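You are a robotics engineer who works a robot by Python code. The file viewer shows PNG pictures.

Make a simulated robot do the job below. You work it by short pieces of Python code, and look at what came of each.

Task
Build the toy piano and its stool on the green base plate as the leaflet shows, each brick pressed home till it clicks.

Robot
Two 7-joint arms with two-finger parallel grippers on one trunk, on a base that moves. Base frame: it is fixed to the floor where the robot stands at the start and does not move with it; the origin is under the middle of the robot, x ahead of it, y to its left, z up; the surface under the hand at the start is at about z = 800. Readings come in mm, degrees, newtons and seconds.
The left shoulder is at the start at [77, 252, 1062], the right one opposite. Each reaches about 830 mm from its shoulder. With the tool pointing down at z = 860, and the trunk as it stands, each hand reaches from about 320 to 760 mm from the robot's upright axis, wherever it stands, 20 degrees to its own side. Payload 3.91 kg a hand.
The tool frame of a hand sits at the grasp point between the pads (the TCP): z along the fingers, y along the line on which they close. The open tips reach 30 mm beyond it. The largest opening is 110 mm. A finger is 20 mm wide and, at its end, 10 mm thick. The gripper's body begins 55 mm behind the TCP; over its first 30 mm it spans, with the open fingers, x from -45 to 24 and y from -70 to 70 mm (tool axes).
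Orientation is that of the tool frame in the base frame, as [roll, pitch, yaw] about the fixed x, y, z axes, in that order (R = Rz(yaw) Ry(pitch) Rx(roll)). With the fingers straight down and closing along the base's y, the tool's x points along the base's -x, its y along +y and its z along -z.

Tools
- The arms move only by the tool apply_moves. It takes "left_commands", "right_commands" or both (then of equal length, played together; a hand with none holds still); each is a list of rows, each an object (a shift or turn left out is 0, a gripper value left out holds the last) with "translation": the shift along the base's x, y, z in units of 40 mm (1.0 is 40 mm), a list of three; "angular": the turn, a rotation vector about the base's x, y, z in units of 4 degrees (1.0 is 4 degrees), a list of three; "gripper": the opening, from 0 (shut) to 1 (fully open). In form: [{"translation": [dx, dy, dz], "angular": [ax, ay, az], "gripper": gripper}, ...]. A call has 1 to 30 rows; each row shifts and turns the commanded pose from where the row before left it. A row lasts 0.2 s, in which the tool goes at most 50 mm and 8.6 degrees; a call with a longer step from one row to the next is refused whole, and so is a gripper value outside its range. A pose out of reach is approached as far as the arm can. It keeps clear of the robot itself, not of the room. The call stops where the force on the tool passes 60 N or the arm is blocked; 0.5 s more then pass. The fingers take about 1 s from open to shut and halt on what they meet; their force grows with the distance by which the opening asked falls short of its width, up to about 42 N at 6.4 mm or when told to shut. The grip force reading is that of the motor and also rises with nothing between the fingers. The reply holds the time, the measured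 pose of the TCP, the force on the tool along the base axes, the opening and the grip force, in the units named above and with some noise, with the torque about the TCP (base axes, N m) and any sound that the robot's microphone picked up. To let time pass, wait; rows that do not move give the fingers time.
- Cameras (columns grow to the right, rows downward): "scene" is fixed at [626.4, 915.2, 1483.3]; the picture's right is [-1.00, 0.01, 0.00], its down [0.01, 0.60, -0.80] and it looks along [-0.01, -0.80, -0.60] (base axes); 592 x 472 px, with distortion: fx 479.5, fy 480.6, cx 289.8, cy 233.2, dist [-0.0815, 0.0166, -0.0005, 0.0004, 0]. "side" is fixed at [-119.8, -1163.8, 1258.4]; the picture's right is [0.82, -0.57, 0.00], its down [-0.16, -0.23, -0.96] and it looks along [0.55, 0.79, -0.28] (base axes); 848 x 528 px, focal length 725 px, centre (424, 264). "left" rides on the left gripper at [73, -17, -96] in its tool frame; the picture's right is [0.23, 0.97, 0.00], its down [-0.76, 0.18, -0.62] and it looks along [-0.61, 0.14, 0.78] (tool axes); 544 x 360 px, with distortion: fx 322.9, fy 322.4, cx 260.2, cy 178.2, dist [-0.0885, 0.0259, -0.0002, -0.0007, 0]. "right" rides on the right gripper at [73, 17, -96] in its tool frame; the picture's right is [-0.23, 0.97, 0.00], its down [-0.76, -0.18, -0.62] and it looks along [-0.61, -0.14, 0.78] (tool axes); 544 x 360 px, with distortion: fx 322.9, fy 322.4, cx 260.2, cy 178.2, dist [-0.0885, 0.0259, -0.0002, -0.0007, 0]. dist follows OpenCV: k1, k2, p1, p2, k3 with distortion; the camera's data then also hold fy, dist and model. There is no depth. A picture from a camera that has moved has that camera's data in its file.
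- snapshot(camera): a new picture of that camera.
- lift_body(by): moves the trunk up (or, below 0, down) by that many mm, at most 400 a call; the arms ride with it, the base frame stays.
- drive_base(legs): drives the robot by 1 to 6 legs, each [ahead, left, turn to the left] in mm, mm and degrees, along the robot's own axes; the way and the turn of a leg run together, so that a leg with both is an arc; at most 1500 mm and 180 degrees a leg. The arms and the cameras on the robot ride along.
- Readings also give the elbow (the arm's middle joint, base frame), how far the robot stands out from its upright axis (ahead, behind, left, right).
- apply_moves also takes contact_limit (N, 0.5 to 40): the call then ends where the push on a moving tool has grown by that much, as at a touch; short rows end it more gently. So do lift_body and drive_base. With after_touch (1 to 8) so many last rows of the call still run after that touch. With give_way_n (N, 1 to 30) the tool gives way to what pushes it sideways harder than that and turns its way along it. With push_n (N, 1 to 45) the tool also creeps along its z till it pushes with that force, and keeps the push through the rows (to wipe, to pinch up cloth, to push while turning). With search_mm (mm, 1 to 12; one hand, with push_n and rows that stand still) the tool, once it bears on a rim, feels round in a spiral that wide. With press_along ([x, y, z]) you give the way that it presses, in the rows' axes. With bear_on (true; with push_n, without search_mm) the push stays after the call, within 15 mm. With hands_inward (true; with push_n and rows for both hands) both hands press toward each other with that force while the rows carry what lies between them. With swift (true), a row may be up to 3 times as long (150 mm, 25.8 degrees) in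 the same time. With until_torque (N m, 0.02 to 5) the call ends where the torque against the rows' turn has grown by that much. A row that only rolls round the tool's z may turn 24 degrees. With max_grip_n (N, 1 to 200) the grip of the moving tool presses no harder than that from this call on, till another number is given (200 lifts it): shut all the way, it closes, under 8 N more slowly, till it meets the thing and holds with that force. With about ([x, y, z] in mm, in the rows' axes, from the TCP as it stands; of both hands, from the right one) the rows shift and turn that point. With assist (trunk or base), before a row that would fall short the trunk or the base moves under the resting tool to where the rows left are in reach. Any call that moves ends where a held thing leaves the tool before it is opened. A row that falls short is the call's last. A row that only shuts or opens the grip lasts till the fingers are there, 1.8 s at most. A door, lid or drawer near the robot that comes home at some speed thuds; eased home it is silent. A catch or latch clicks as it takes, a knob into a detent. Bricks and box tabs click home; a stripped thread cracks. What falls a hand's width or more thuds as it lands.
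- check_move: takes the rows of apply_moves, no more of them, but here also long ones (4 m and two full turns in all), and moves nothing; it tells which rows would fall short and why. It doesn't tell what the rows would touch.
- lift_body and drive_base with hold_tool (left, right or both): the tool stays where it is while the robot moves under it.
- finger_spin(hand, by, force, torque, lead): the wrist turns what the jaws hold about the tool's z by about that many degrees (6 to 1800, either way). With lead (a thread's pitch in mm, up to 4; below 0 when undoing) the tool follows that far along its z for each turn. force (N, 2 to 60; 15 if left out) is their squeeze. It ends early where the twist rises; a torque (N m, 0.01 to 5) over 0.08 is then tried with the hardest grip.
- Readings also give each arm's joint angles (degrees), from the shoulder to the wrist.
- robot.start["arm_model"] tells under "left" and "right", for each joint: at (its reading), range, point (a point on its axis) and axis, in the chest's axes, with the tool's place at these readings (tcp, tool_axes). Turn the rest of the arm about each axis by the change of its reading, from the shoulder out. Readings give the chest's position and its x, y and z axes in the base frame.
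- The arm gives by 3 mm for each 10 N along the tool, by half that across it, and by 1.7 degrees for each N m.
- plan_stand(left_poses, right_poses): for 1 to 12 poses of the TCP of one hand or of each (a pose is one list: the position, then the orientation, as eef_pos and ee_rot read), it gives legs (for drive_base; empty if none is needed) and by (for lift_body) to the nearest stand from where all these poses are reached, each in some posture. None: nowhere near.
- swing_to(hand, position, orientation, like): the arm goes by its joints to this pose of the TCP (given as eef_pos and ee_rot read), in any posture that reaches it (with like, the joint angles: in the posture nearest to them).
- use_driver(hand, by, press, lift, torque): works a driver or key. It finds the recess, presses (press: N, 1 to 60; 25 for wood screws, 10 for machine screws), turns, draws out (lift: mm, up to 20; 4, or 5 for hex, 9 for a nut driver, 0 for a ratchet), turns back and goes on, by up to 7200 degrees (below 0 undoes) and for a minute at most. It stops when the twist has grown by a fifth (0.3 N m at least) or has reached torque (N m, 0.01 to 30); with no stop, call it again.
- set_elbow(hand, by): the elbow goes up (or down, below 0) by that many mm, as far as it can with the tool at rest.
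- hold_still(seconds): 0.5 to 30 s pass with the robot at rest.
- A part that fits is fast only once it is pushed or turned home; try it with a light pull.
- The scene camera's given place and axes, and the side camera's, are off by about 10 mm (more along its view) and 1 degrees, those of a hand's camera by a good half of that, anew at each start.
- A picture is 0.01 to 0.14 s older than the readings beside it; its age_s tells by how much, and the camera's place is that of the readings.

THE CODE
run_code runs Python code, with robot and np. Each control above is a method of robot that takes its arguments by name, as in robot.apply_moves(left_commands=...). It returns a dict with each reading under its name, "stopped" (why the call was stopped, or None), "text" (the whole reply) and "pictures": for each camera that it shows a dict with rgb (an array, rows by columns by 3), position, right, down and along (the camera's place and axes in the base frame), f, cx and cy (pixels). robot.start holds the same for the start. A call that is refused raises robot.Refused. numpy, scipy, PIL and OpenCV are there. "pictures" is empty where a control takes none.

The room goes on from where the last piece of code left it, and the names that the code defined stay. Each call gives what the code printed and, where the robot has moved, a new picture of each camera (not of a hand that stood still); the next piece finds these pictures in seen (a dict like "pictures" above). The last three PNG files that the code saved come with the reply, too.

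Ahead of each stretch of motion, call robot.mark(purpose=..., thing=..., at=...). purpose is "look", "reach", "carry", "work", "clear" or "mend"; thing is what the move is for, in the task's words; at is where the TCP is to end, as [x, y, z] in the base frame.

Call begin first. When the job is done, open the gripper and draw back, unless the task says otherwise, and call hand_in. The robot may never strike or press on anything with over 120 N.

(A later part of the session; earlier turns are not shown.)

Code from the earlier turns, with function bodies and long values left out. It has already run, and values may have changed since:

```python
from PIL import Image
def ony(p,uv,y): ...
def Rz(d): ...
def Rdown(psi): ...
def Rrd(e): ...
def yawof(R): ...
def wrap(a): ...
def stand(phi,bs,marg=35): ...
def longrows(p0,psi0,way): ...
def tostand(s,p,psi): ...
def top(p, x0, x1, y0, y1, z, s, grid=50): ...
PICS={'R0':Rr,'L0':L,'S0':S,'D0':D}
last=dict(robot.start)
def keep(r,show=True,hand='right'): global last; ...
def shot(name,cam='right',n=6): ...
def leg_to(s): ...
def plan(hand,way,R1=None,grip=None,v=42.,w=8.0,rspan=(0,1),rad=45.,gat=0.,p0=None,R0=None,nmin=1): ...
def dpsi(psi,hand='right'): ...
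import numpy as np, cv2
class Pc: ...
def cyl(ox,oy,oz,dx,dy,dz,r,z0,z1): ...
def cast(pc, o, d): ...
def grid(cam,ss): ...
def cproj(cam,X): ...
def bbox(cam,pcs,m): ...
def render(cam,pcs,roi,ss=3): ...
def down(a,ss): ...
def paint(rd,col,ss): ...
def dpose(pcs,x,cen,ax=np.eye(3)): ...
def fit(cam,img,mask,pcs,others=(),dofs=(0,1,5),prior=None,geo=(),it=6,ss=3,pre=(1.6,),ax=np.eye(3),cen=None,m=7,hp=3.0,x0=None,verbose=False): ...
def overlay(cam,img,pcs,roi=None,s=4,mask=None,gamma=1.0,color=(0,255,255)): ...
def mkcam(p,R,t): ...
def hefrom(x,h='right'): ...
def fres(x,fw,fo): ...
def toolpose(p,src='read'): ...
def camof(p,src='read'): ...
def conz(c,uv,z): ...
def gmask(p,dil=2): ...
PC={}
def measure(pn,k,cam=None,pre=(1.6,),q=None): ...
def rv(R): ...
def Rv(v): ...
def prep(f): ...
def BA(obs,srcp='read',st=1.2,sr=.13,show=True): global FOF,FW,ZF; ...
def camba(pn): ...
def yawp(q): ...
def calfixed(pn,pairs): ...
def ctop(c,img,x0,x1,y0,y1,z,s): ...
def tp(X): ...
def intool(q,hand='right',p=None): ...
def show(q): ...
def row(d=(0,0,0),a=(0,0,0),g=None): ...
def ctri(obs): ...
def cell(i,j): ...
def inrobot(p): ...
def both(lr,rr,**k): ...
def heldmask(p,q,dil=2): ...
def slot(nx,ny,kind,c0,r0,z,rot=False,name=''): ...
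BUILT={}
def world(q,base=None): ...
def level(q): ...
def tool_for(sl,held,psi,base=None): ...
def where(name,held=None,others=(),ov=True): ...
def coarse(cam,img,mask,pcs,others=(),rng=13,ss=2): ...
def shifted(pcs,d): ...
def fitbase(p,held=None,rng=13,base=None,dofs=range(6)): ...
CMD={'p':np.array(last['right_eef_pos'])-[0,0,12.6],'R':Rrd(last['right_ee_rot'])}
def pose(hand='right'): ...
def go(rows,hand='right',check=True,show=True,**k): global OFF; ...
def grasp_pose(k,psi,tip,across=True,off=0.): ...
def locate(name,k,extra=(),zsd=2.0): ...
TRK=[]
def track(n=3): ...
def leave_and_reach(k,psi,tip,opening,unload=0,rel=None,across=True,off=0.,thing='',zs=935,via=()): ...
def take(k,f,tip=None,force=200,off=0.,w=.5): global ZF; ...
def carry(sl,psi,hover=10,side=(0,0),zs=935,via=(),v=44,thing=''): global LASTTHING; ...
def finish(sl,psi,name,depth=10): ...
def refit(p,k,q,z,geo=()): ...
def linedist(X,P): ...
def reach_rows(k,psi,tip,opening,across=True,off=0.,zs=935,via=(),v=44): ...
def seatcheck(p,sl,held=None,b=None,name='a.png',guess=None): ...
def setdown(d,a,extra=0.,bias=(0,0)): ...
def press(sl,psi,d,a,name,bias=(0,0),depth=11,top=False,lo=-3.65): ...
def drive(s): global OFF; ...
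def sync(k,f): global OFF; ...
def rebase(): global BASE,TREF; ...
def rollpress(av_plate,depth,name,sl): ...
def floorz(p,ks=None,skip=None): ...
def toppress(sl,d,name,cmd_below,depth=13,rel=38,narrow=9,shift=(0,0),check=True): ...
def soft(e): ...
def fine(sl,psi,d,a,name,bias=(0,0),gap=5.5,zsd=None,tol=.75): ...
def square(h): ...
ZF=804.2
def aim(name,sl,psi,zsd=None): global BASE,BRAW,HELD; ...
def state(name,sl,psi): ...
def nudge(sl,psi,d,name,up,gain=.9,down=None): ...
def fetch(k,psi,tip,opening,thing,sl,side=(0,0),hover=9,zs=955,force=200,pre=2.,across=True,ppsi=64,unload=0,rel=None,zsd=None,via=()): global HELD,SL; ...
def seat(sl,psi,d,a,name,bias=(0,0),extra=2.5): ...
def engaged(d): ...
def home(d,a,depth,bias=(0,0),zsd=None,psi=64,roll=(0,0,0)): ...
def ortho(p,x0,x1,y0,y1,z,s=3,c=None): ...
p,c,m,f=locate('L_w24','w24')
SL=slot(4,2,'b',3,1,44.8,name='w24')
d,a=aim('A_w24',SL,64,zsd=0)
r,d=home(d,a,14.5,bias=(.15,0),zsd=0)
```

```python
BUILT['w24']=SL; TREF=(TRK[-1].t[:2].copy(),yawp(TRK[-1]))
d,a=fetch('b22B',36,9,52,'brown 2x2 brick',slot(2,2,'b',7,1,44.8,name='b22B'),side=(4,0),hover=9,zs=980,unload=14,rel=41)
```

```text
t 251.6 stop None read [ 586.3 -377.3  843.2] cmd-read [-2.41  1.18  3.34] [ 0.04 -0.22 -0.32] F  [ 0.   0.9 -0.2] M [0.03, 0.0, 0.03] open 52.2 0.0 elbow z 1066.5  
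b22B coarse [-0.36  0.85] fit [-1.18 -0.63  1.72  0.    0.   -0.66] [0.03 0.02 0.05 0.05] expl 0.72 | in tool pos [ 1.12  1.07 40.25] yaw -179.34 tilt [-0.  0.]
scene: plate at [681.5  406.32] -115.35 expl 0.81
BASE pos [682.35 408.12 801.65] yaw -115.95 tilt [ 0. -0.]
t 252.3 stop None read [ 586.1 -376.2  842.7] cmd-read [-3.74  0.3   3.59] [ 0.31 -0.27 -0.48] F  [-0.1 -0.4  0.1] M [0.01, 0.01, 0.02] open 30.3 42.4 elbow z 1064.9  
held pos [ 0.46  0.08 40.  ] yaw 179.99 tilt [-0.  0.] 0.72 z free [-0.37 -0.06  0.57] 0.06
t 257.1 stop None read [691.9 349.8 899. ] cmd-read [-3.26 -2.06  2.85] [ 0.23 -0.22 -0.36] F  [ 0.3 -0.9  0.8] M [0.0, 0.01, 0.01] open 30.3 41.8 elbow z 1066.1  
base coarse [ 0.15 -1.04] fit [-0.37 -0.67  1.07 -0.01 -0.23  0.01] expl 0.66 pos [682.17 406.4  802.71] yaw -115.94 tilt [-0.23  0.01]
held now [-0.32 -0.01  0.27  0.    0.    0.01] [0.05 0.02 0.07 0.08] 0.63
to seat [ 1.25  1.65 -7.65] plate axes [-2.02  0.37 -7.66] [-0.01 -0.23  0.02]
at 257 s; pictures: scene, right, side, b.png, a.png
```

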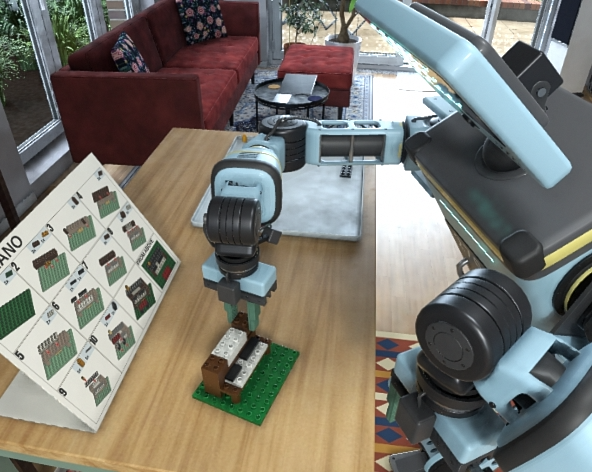

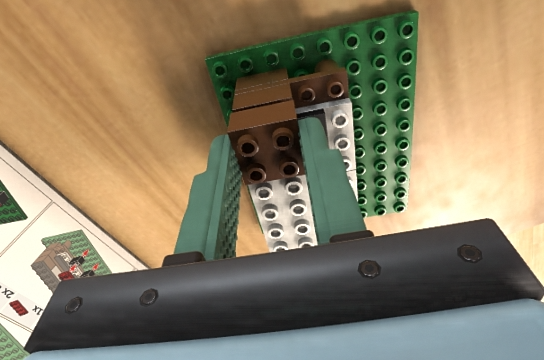

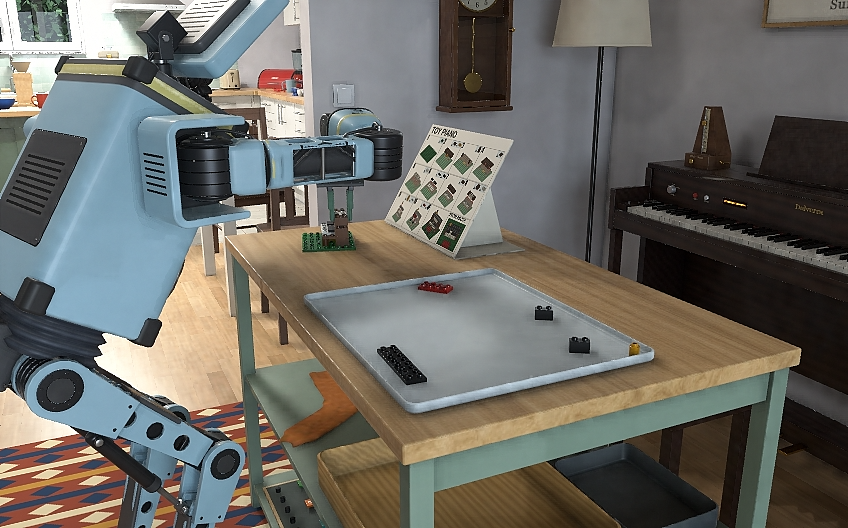

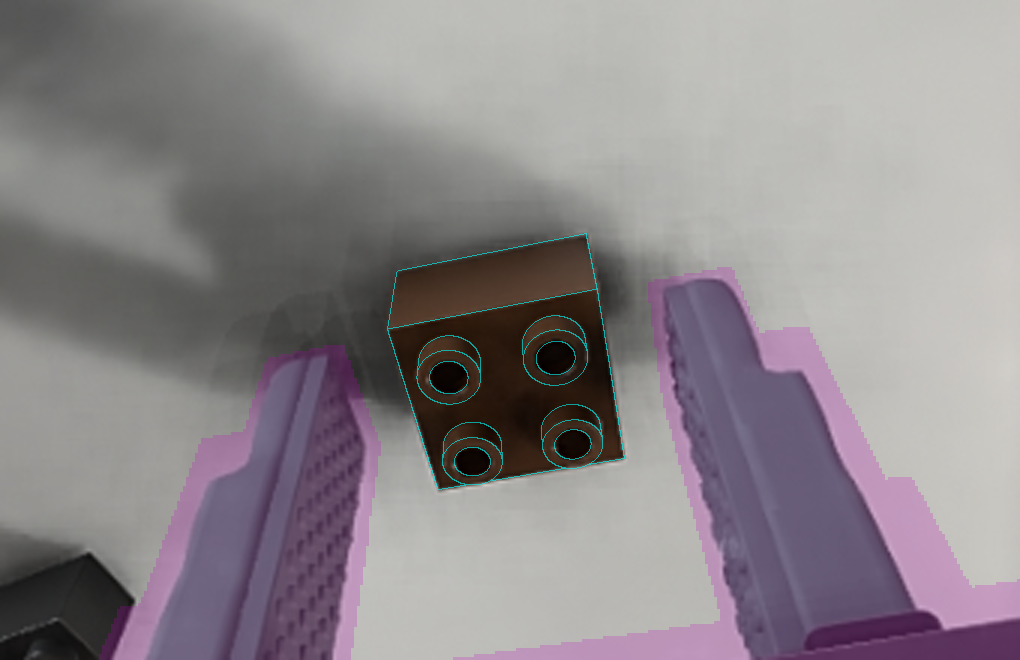

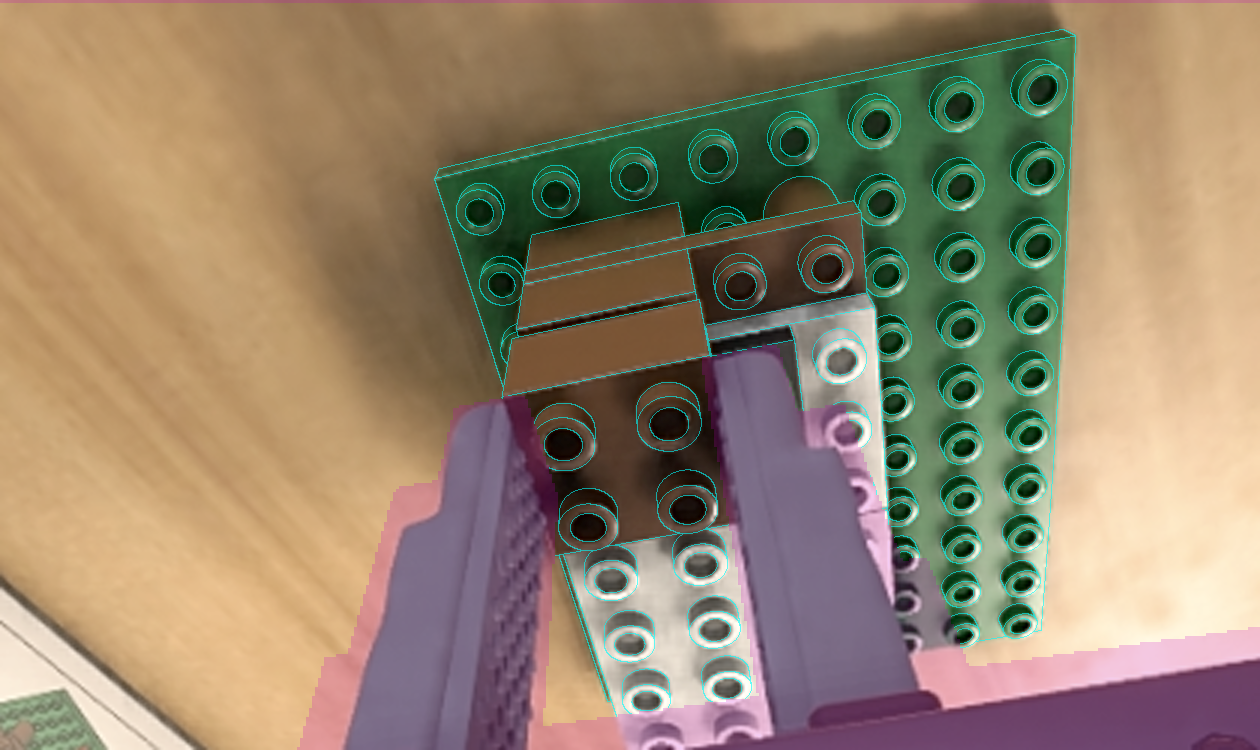

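```python
r,d=home(d,a,11,bias=(.15,0))
```

```text
t 257.7 stop None read [693.4 349.6 897.8] cmd-read [-3.79 -0.61  2.29] [ 0.23 -0.22 -0.34] F  [-0.4 -0.2 -0.8] M [-0.01, 0.0, 0.0] open 30.3 42.0 elbow z 1064.0  
base coarse [0. 0.] fit [ 0.    0.38 -1.14 -0.04 -0.25  0.01] expl 0.66 pos [682.18 406.78 801.57] yaw -115.93 tilt [-0.25  0.04]
held now [ 0.    0.01 -0.03  0.    0.    0.05] [0.05 0.02 0.07 0.08] 0.67
to seat [ 0.29  0.82 -7.04] plate axes [-0.85 -0.13 -7.04] [-0.04 -0.25  0.06]
t 259.1 stop None read [692.5 349.  895. ] cmd-read [-2.75  0.39 -1.95] [ 0.04  0.09 -0.31] F  [-0.9 -1.1  8.3] M [0.01, -0.08, -0.04] open 30.3 41.8 elbow z 1063.8  
base coarse [0.37 0.61] fit [-0.4  -0.36 -0.01 -0.15  0.    0.05] expl 0.65 pos [682.1  407.01 801.56] yaw -115.88 tilt [0.   0.15]
to seat [ 0.36  0.74 -4.18] plate axes [-0.83 -0.01 -4.17] [-0.15  0.    0.08] | slip [-0.18 -0.02  0.24 -0.    0.05 -0.01] 0.59
t 260.7 stop None read [692.4 351.5 894. ] cmd-read [-2.33 -1.44 -0.95] [ 0.14 -0.18 -0.31] F  [-0.3 -0.2  6.3] M [-0.04, 0.02, 0.02] open 30.3 42.6 elbow z 1060.7  
base coarse [0. 0.] fit [-0.04  0.18  0.05 -0.06 -0.12  0.09] expl 0.66 pos [682.11 406.97 801.61] yaw -115.84 tilt [-0.12  0.06]
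to seat [-0.03 -0.05 -3.2 ] plate axes [ 0.06 -0.01 -3.2 ] [-0.06 -0.12  0.12] | slip [-0.19 -0.03  0.29 -0.02  0.14 -0.03] 0.61
t 262.0 stop None read [693.6 351.1 890.2] cmd-read [-3.53 -1.04 -8.15] [ 0.27  0.09 -0.41] F [-1.26, -2.44, 21.72] [-1.6 -2.8 21.8] M [-0.19, 0.01, -0.01] open 30.3 42.2 elbow z 1062.7 HEARD click
base coarse [-0.35 -0.6 ] fit [-0.22  0.39 -0.7  -0.22  0.06  0.51] expl 0.64 pos [681.55 406.54 800.87] yaw -115.42 tilt [0.06 0.22]
piece-slot (plate axes) [-0.33  0.08 -0.34  0.52 -0.13 -0.11] sd [0.06 0.03 0.09 0.19 0.13 0.12] expl 0.58 corner heights [-0.52 -0.24 -0.45 -0.16]
 height only [ 0.2   0.23 -0.  ] 0.57
scene: plate at [681.69 406.48] -115.29 expl 0.79
at 262 s; pictures: scene, right, side, a.png
```

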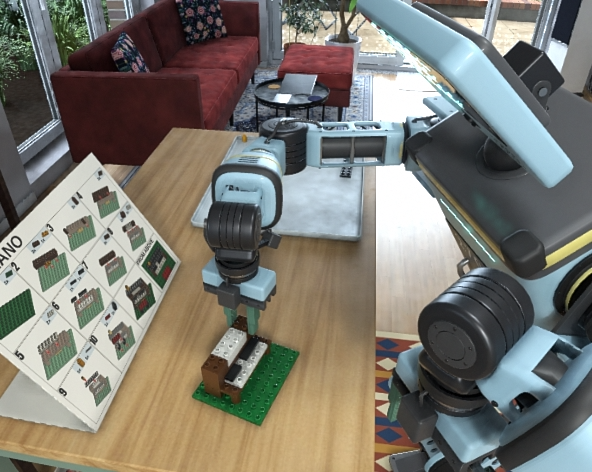

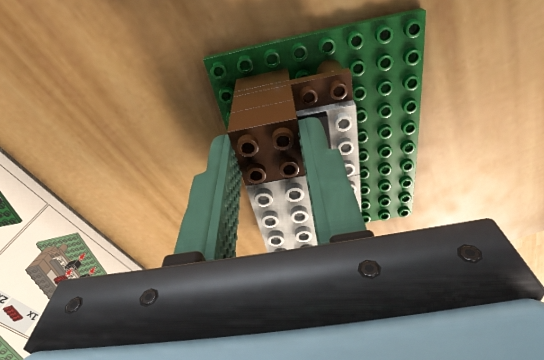

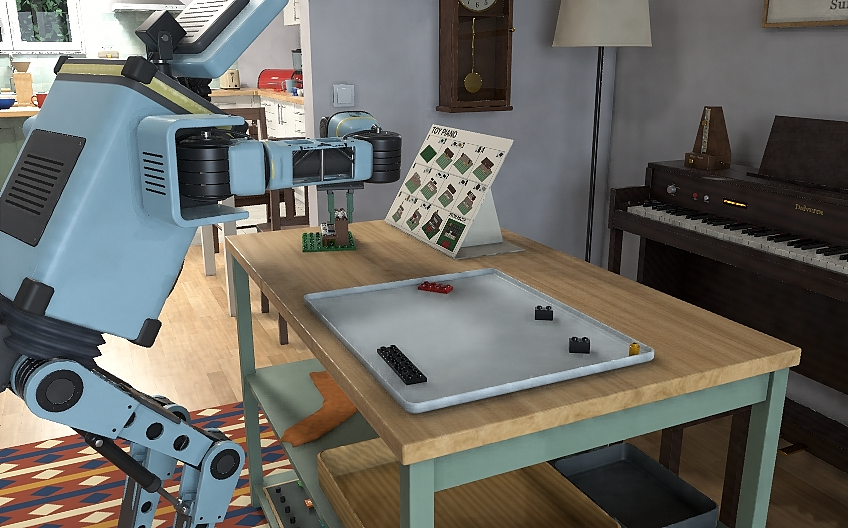

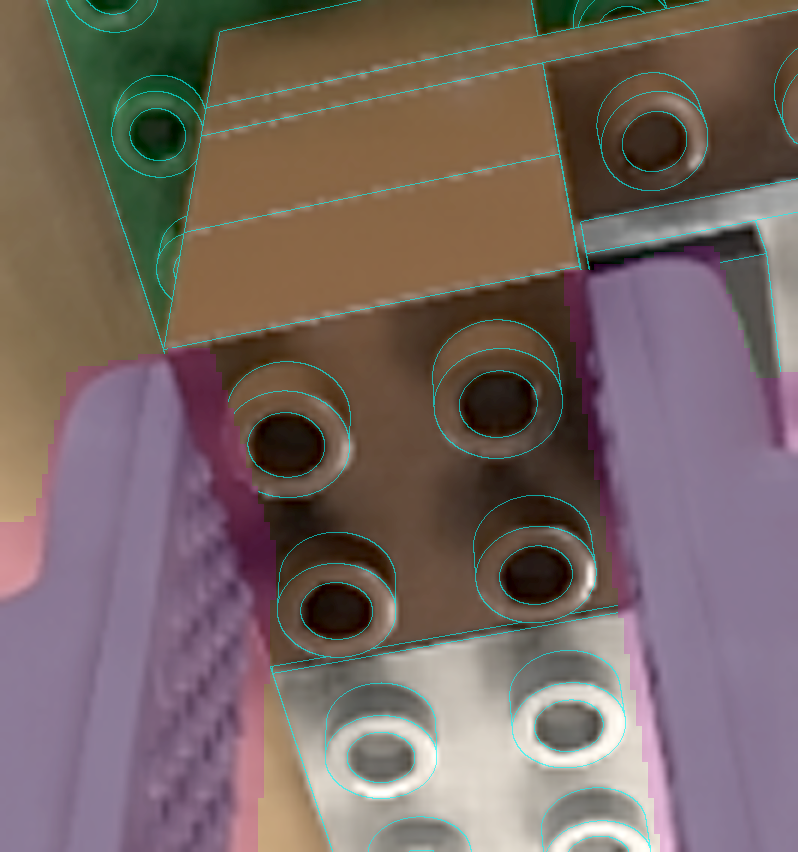

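```python
BUILT['b22B']=SL; TREF=(TRK[-1].t[:2].copy(),yawp(TRK[-1]))
print(ZF,PC['p28'].t)
leave_and_reach('p28',78,3.5,48,thing='black 2x8 plate',zs=975,unload=10.8,rel=41,via=([575,0,960],))
p,c,m,f=locate('L_p28','p28'); track(); rebase()
print('reading-based in-tool z',last['right_eef_pos'][2]-803.0)
Image.fromarray(overlay(c,p['rgb'],f['pcs'],[100,0,440,260],3,m,gamma=.6)).save('b.png')
```

```text
805.0589326873395 [ 420.02 -325.95  805.09]
t 267.6 stop None read [ 422.6 -325.7  836.7] cmd-read [-2.58 -0.25  2.86] [ 0.2  -0.04 -0.49] F  [ 0.1 -0.4 -0.1] M [0.04, -0.02, -0.03] open 48.5 0.0 elbow z 1055.3  
p28 coarse [-1.02  1.02] fit [-0.57 -0.94  1.35  0.    0.   -0.81] [0.01 0.02 0.03 0.01] expl 0.54 | in tool pos [ 0.25  1.57 33.11] yaw -179.19 tilt [-0.  0.]
scene: plate at [681.78 406.59] -115.15 expl 0.8
BASE pos [682.22 406.89 801.57] yaw -115.78 tilt [ 0. -0.]
reading-based in-tool z 33.700000000000045
at 268 s; pictures: scene, right, side, b.png
```

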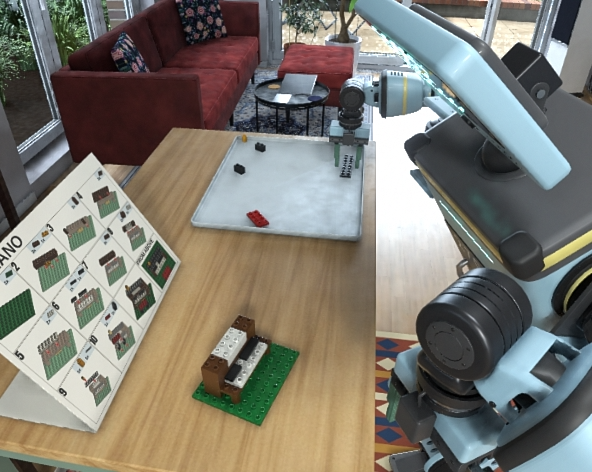

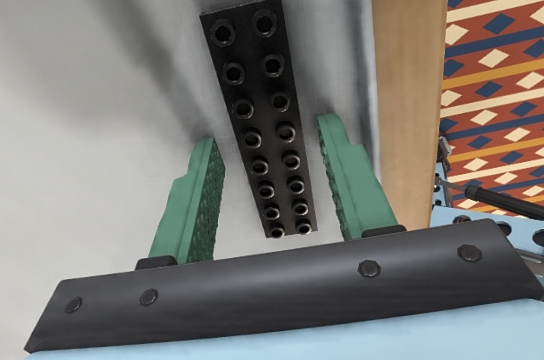

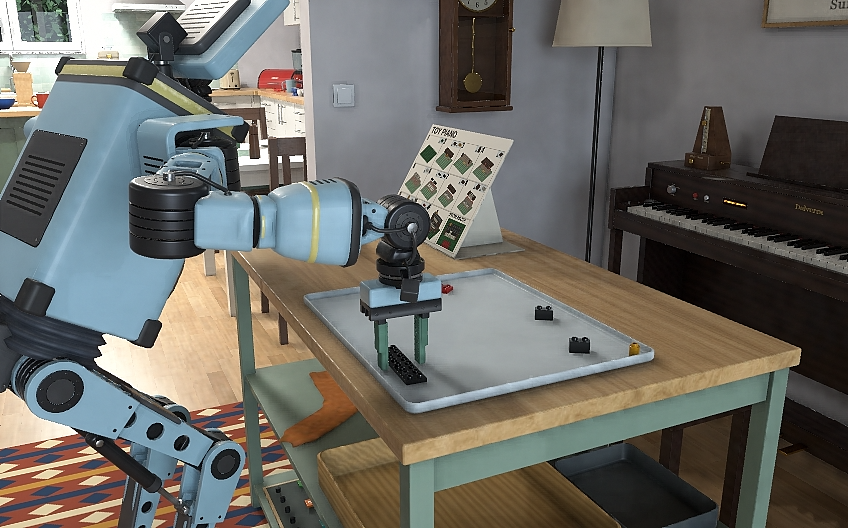

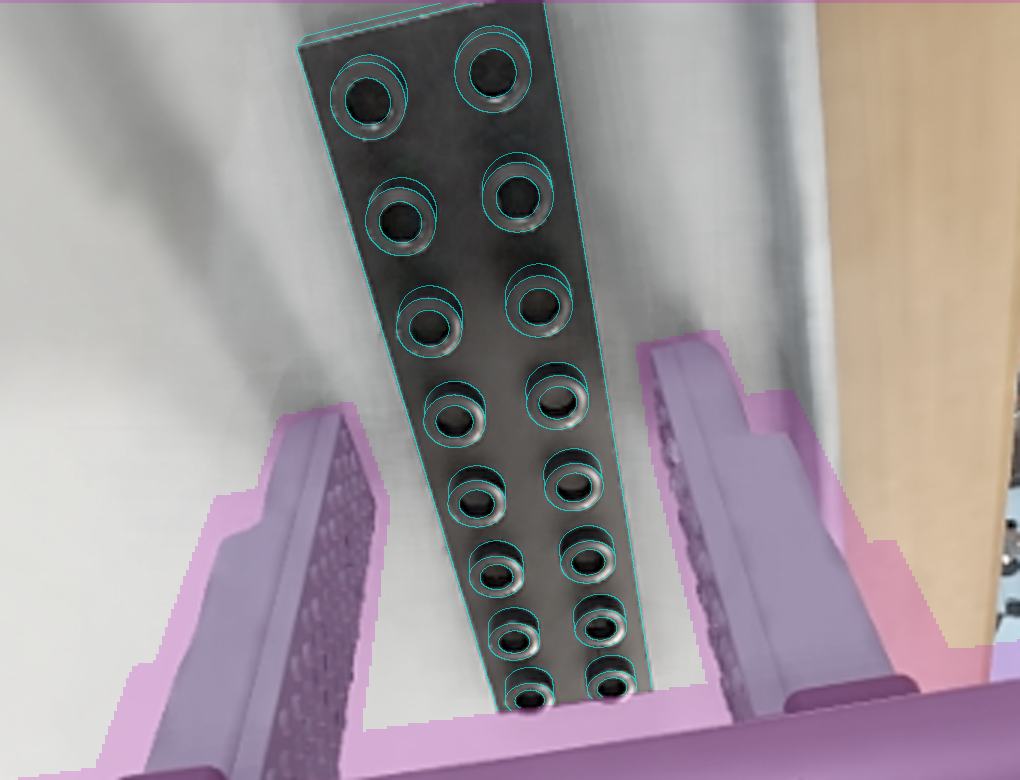

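```python
HELD=take('p28',f,tip=1.0,w=.15); SL=slot(8,2,'p',1,1,64.0,name='p28')
carry(SL,64,hover=9,zs=975,via=([575,0,960],),thing='black 2x8 plate')
d,a=aim('A_p28',SL,64)
```

```text
t 268.4 stop None read [ 421.1 -325.4  836.4] cmd-read [-2.67 -0.47  2.04] [ 0.51 -0.01 -0.4 ] F  [ 0.  -0.2 -0.8] M [0.04, -0.01, 0.0] open 30.4 42.2 elbow z 1056.0  
held pos [ 0.13  0.12 32.  ] yaw 179.95 tilt [-0.  0.] 0.46 z free [-0.22 -0.07  0.4 ] 0.04
t 273.4 stop None read [713.4 392.7 909.2] cmd-read [-2.2   0.35  3.77] [ 0.32 -0.26 -0.63] F  [ 0.4  0.2 -0.4] M [0.05, 0.01, -0.01] open 30.4 41.8 elbow z 1067.6  
base coarse [-0.72  1.41] fit [ 0.06 -0.55  0.8   0.05 -0.11 -0.23] expl 0.76 pos [681.59 407.76 802.37] yaw -116.01 tilt [-0.11 -0.05]
held now [-0.25 -0.03  0.44  0.    0.    0.  ] [0.01 0.01 0.03 0.02] 0.55
to seat [-0.95  0.51 -7.79] plate axes [-0.03 -1.09 -7.79] [ 0.05 -0.11 -0.23]
at 273 s; pictures: scene, right, side, a.png
```

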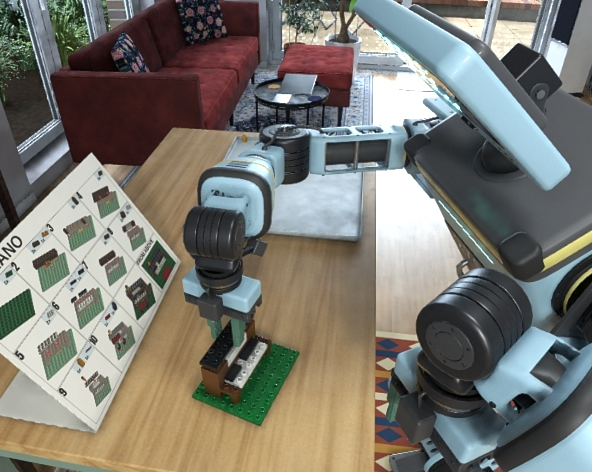

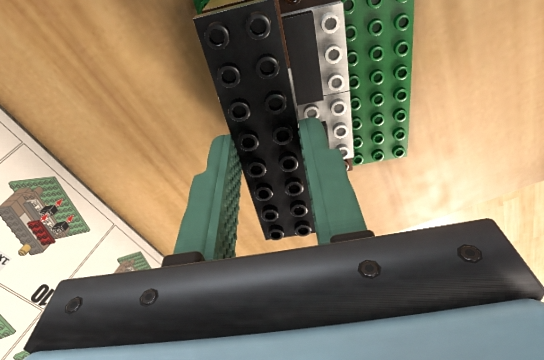

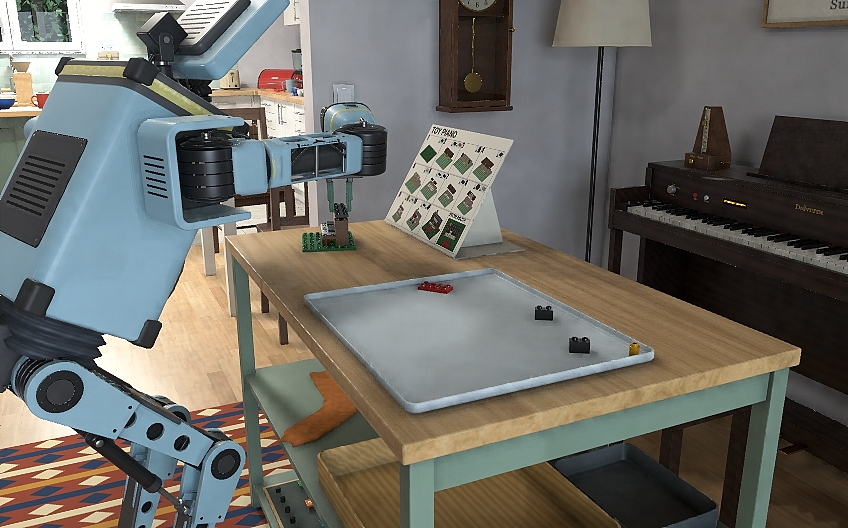

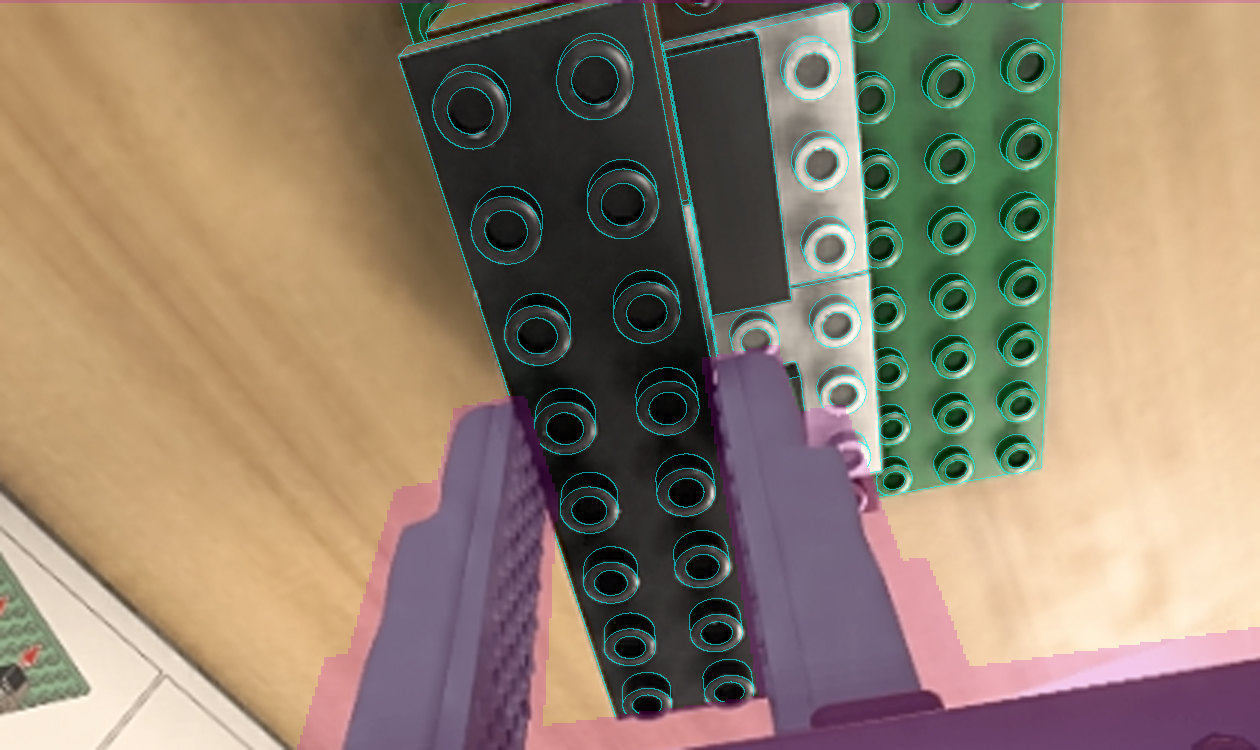

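```python
d,a=fine(SL,64,d,a,'p28',gap=5.9,tol=.6)
r,d=seat(SL,64,d,a,'p28',extra=1.2)
print(engaged(d))
```

```text
t 274.1 stop None read [713.8 394.  907.3] cmd-read [-3.24 -0.61  3.78] [ 0.32 -0.26 -0.32] F  [ 0.6  0.  -0.6] M [-0.01, 0.0, -0.02] open 30.4 41.6 elbow z 1065.9  
base coarse [0.34 0.59] fit [-0.22 -0.14  0.17 -0.04 -0.08  0.16] expl 0.77 pos [681.69 408.19 802.54] yaw -115.86 tilt [-0.08  0.04]
held now [-0.08 -0.    0.11  0.    0.    0.01] [0.02 0.01 0.03 0.02] 0.51
to seat [-0.15  0.73 -5.62] plate axes [-0.59 -0.46 -5.62] [-0.04 -0.08  0.11]
t 274.6 stop None read [714.4 394.8 908.1] cmd-read [-3.93 -0.97  2.98] [ 0.27 -0.35 -0.22] F  [-0.1  0.4 -0.3] M [0.01, -0.03, 0.0] open 30.4 42.0 elbow z 1067.5  
base coarse [-0.33 -0.59] fit [ 0.3  -0.04  0.04 -0.04 -0.07  0.07] expl 0.76 pos [681.66 407.57 802.58] yaw -115.79 tilt [-0.07  0.04]
held now [ 0.01 -0.01  0.    0.    0.    0.  ] [0.01 0.01 0.03 0.02] 0.52
to seat [-0.07 -0.28 -5.59] plate axes [ 0.28  0.05 -5.59] [-0.04 -0.07  0.09]
t 276.0 stop None read [713.8 394.1 905. ] cmd-read [-3.38 -0.44  0.49] [ 0.23 -0.22 -0.27] F  [-0.3 -0.9  6.5] M [-0.04, 0.0, 0.02] open 30.4 42.0 elbow z 1067.6  
base coarse [0. 0.] fit [ 0.04 -0.22 -0.41 -0.2  -0.04  0.03] expl 0.76 pos [681.7  407.32 802.17] yaw -115.76 tilt [-0.04  0.2 ]
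to seat [ 0.04 -0.16 -2.87] plate axes [ 0.12  0.1  -2.87] [-0.2  -0.04  0.07] | slip [-0.15 -0.06  0.26  0.45 -0.28 -0.06] 0.5
True
at 276 s; pictures: scene, right, side, a.png
```

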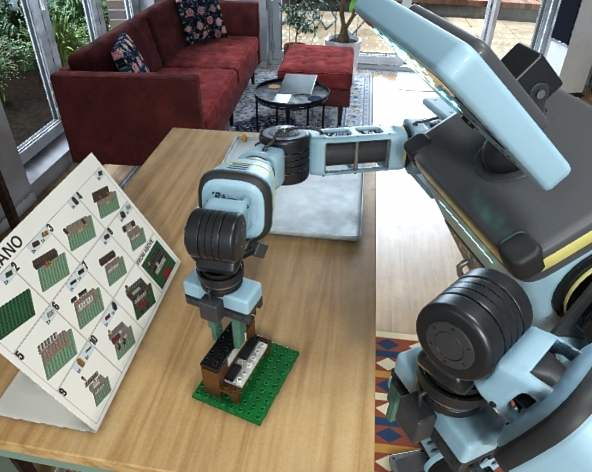

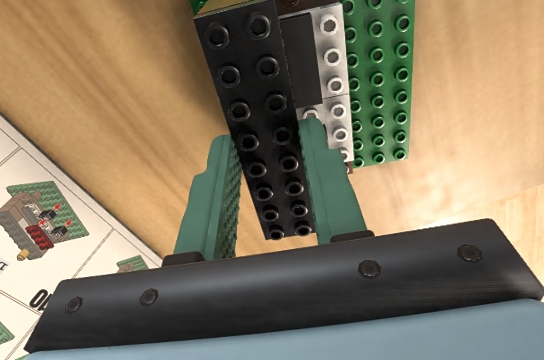

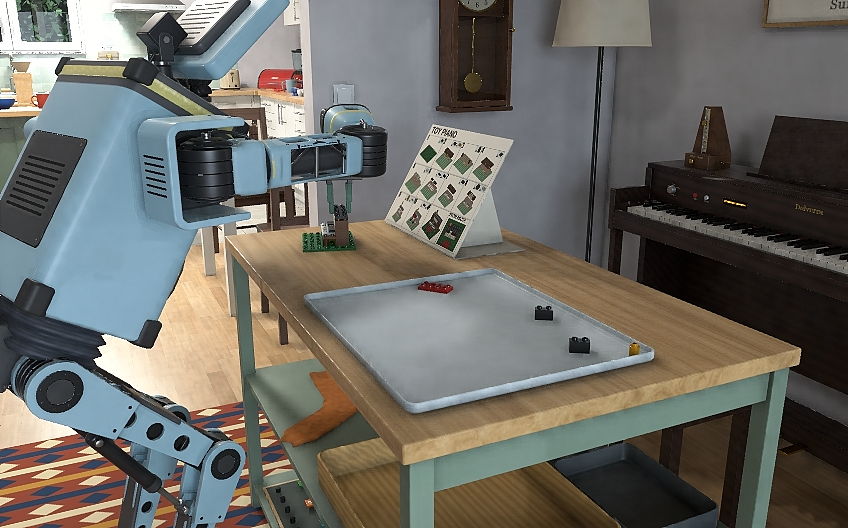

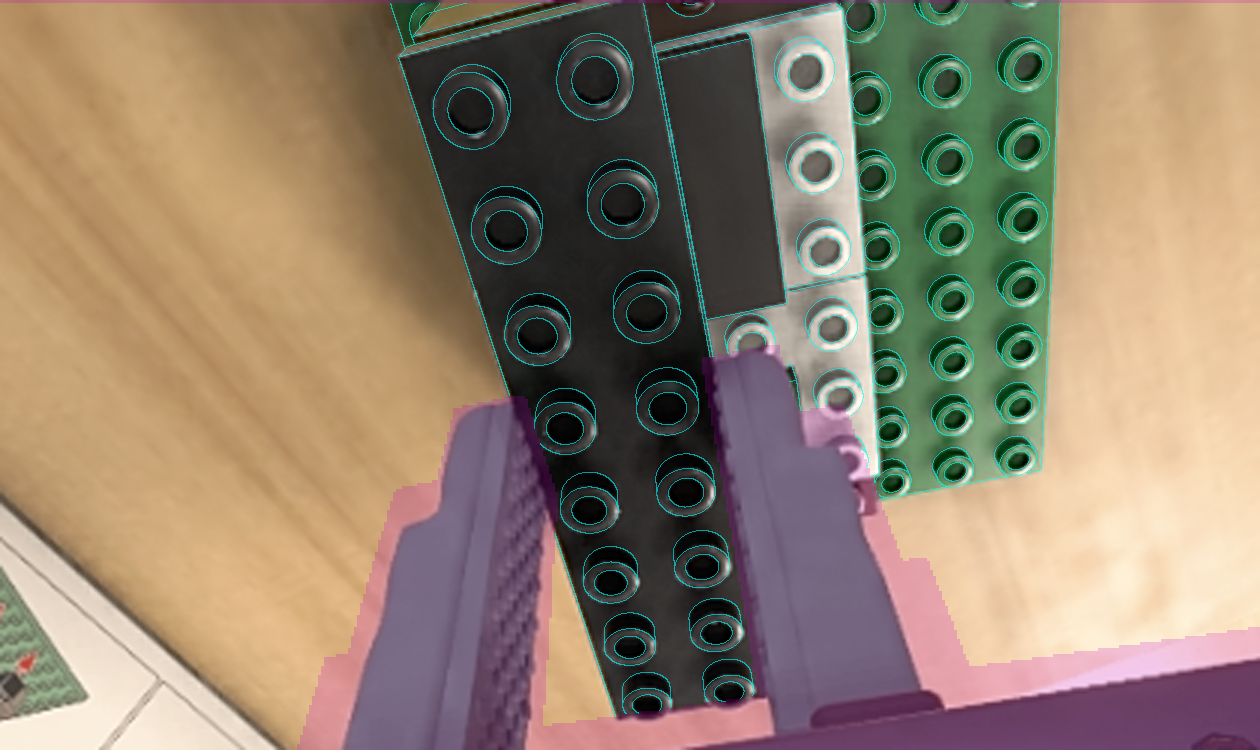

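```python
r,av,sh=rollpress((0,0,0),21,'p28',SL); track()
```

```text
t 277.3 stop None read [713.4 394.5 901.6] cmd-read [ -2.98  -0.84 -17.11] [-0.27  0.35 -0.37] F [-0.55, -2.12, 34.91] [-0.9 -1.4 36.8] M [-0.02, 0.04, 0.01] open 30.4 42.4 elbow z 1069.3  
base coarse [0. 0.] fit [-0.23 -0.4   0.84 -0.23  0.12  0.44] expl 0.76 pos [681.4  407.14 803.42] yaw -115.35 tilt [0.12 0.23]
piece-slot (plate axes) [-0.21  0.07  1.82  1.13  0.15 -0.03] sd [0.02 0.01 0.03 0.07 0.04 0.02] expl 0.47 corner heights [1.69 2.3  1.35 1.96]
 height only [ 2.17  0.83 -0.06] 0.46
scene: plate at [681.83 405.85] -115.21 expl 0.74
at 277 s; pictures: scene, right, side, a.png
```

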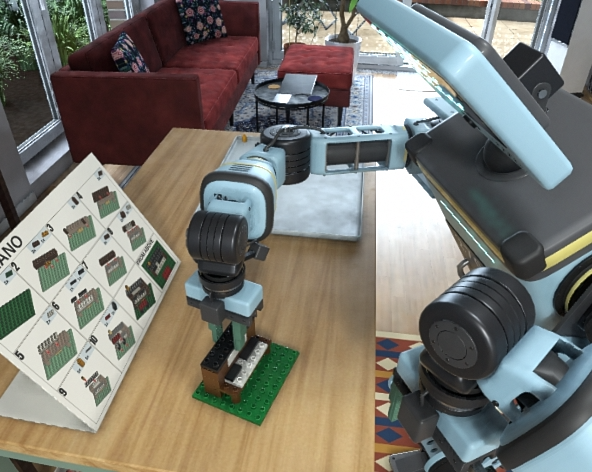

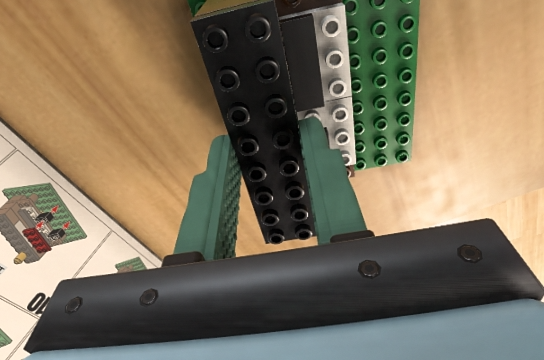

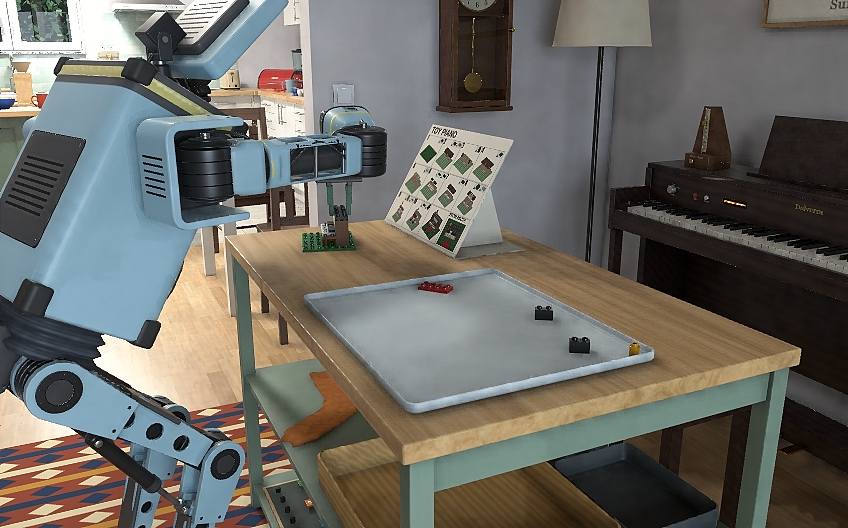

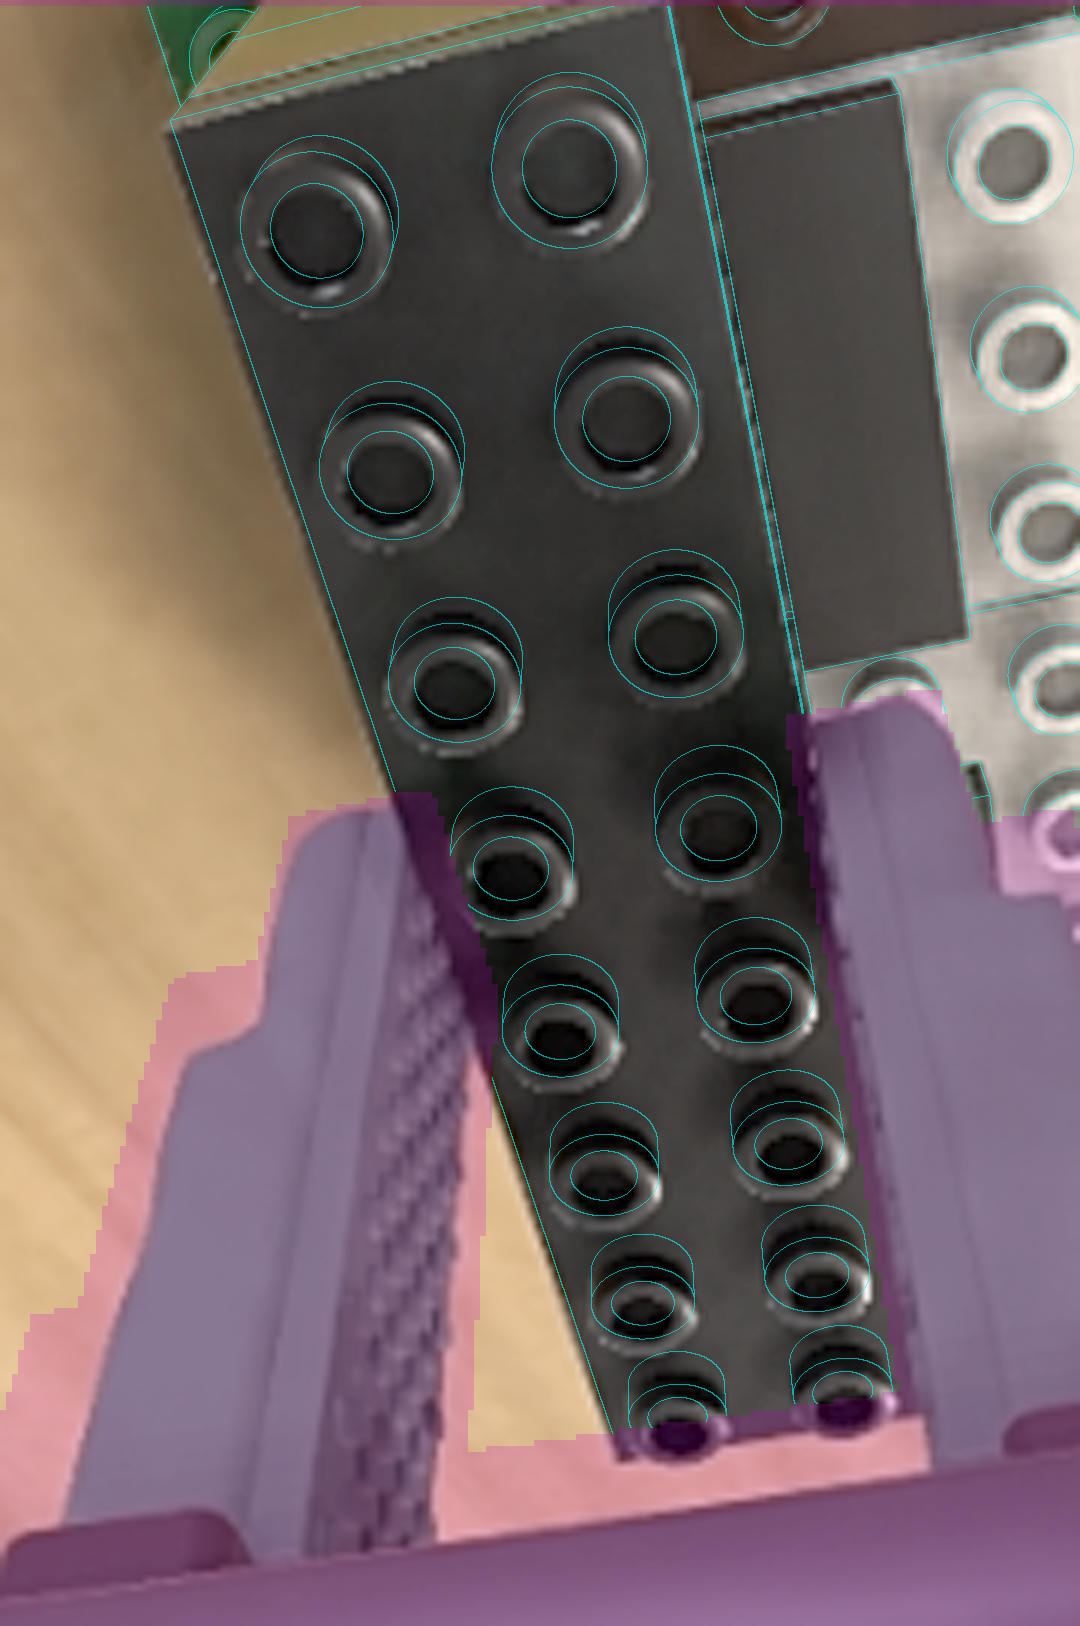

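```python
p=PICS['p28_p']; b,f,_,_=fitbase(p,HELD)
zt=p['T'][2]-(b.t[2]-802.58); zb=802.58+6.4+64+2.17
print('tool z',zt,'in-tool',zt-zb,'cmd',CMD['p'][2])
HELD=HELD.at(HELD.R,[HELD.t[0],HELD.t[1],zt-zb])
cb=(zt-2.17)-CMD['p'][2]; print(cb)
robot.mark(purpose='work',thing='black 2x8 plate',at=[float(CMD['p'][0]),float(CMD['p'][1]),float(802.58+6.4+64+9.8+31)])
r,p,b=toppress(SL,np.array([0,0,-2.17]),'p28t',cb,depth=26.5,rel=38,narrow=9)
g=seatcheck(p,SL,b=b)
```

```text
base coarse [0. 0.] fit [-0.23 -0.4   0.84 -0.23  0.12  0.44] expl 0.76 pos [681.4  407.14 803.42] yaw -115.35 tilt [0.12 0.23]
tool z 903.7415150155374 in-tool 28.591515015537425 cmd 884.4932059493156
17.07830906622189
t 281.3 stop None read [714.2 393.4 911. ] cmd-read [ -3.78   0.26 -22.92] [-0.19  0.53 -0.37] F [3.28, -1.11, 48.96] [ 3.2 -0.9 49.2] M [-0.21, 0.16, 0.05] open 9.3 0.2 elbow z 1072.3 HEARD click
scene: plate at [681.86 405.86] -115.23 expl 0.75
base coarse [-0.34 -0.61] fit [-0.18 -0.26 -0.09 -0.34  0.16  0.41] expl 0.78 pos [681.09 406.65 802.49] yaw -115.38 tilt [0.16 0.34]
tips above the seated top -0.5106532936223402
piece-slot (plate axes) [-0.33  0.1  -1.13  1.82  0.23 -0.08] sd [0.02 0.02 0.05 0.11 0.06 0.03] expl 0.47 corner heights [-1.37 -0.37 -1.89 -0.89]
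 height only [-0.57  0.99 -0.04] 0.44
at 281 s; pictures: scene, right, side, a.png
```

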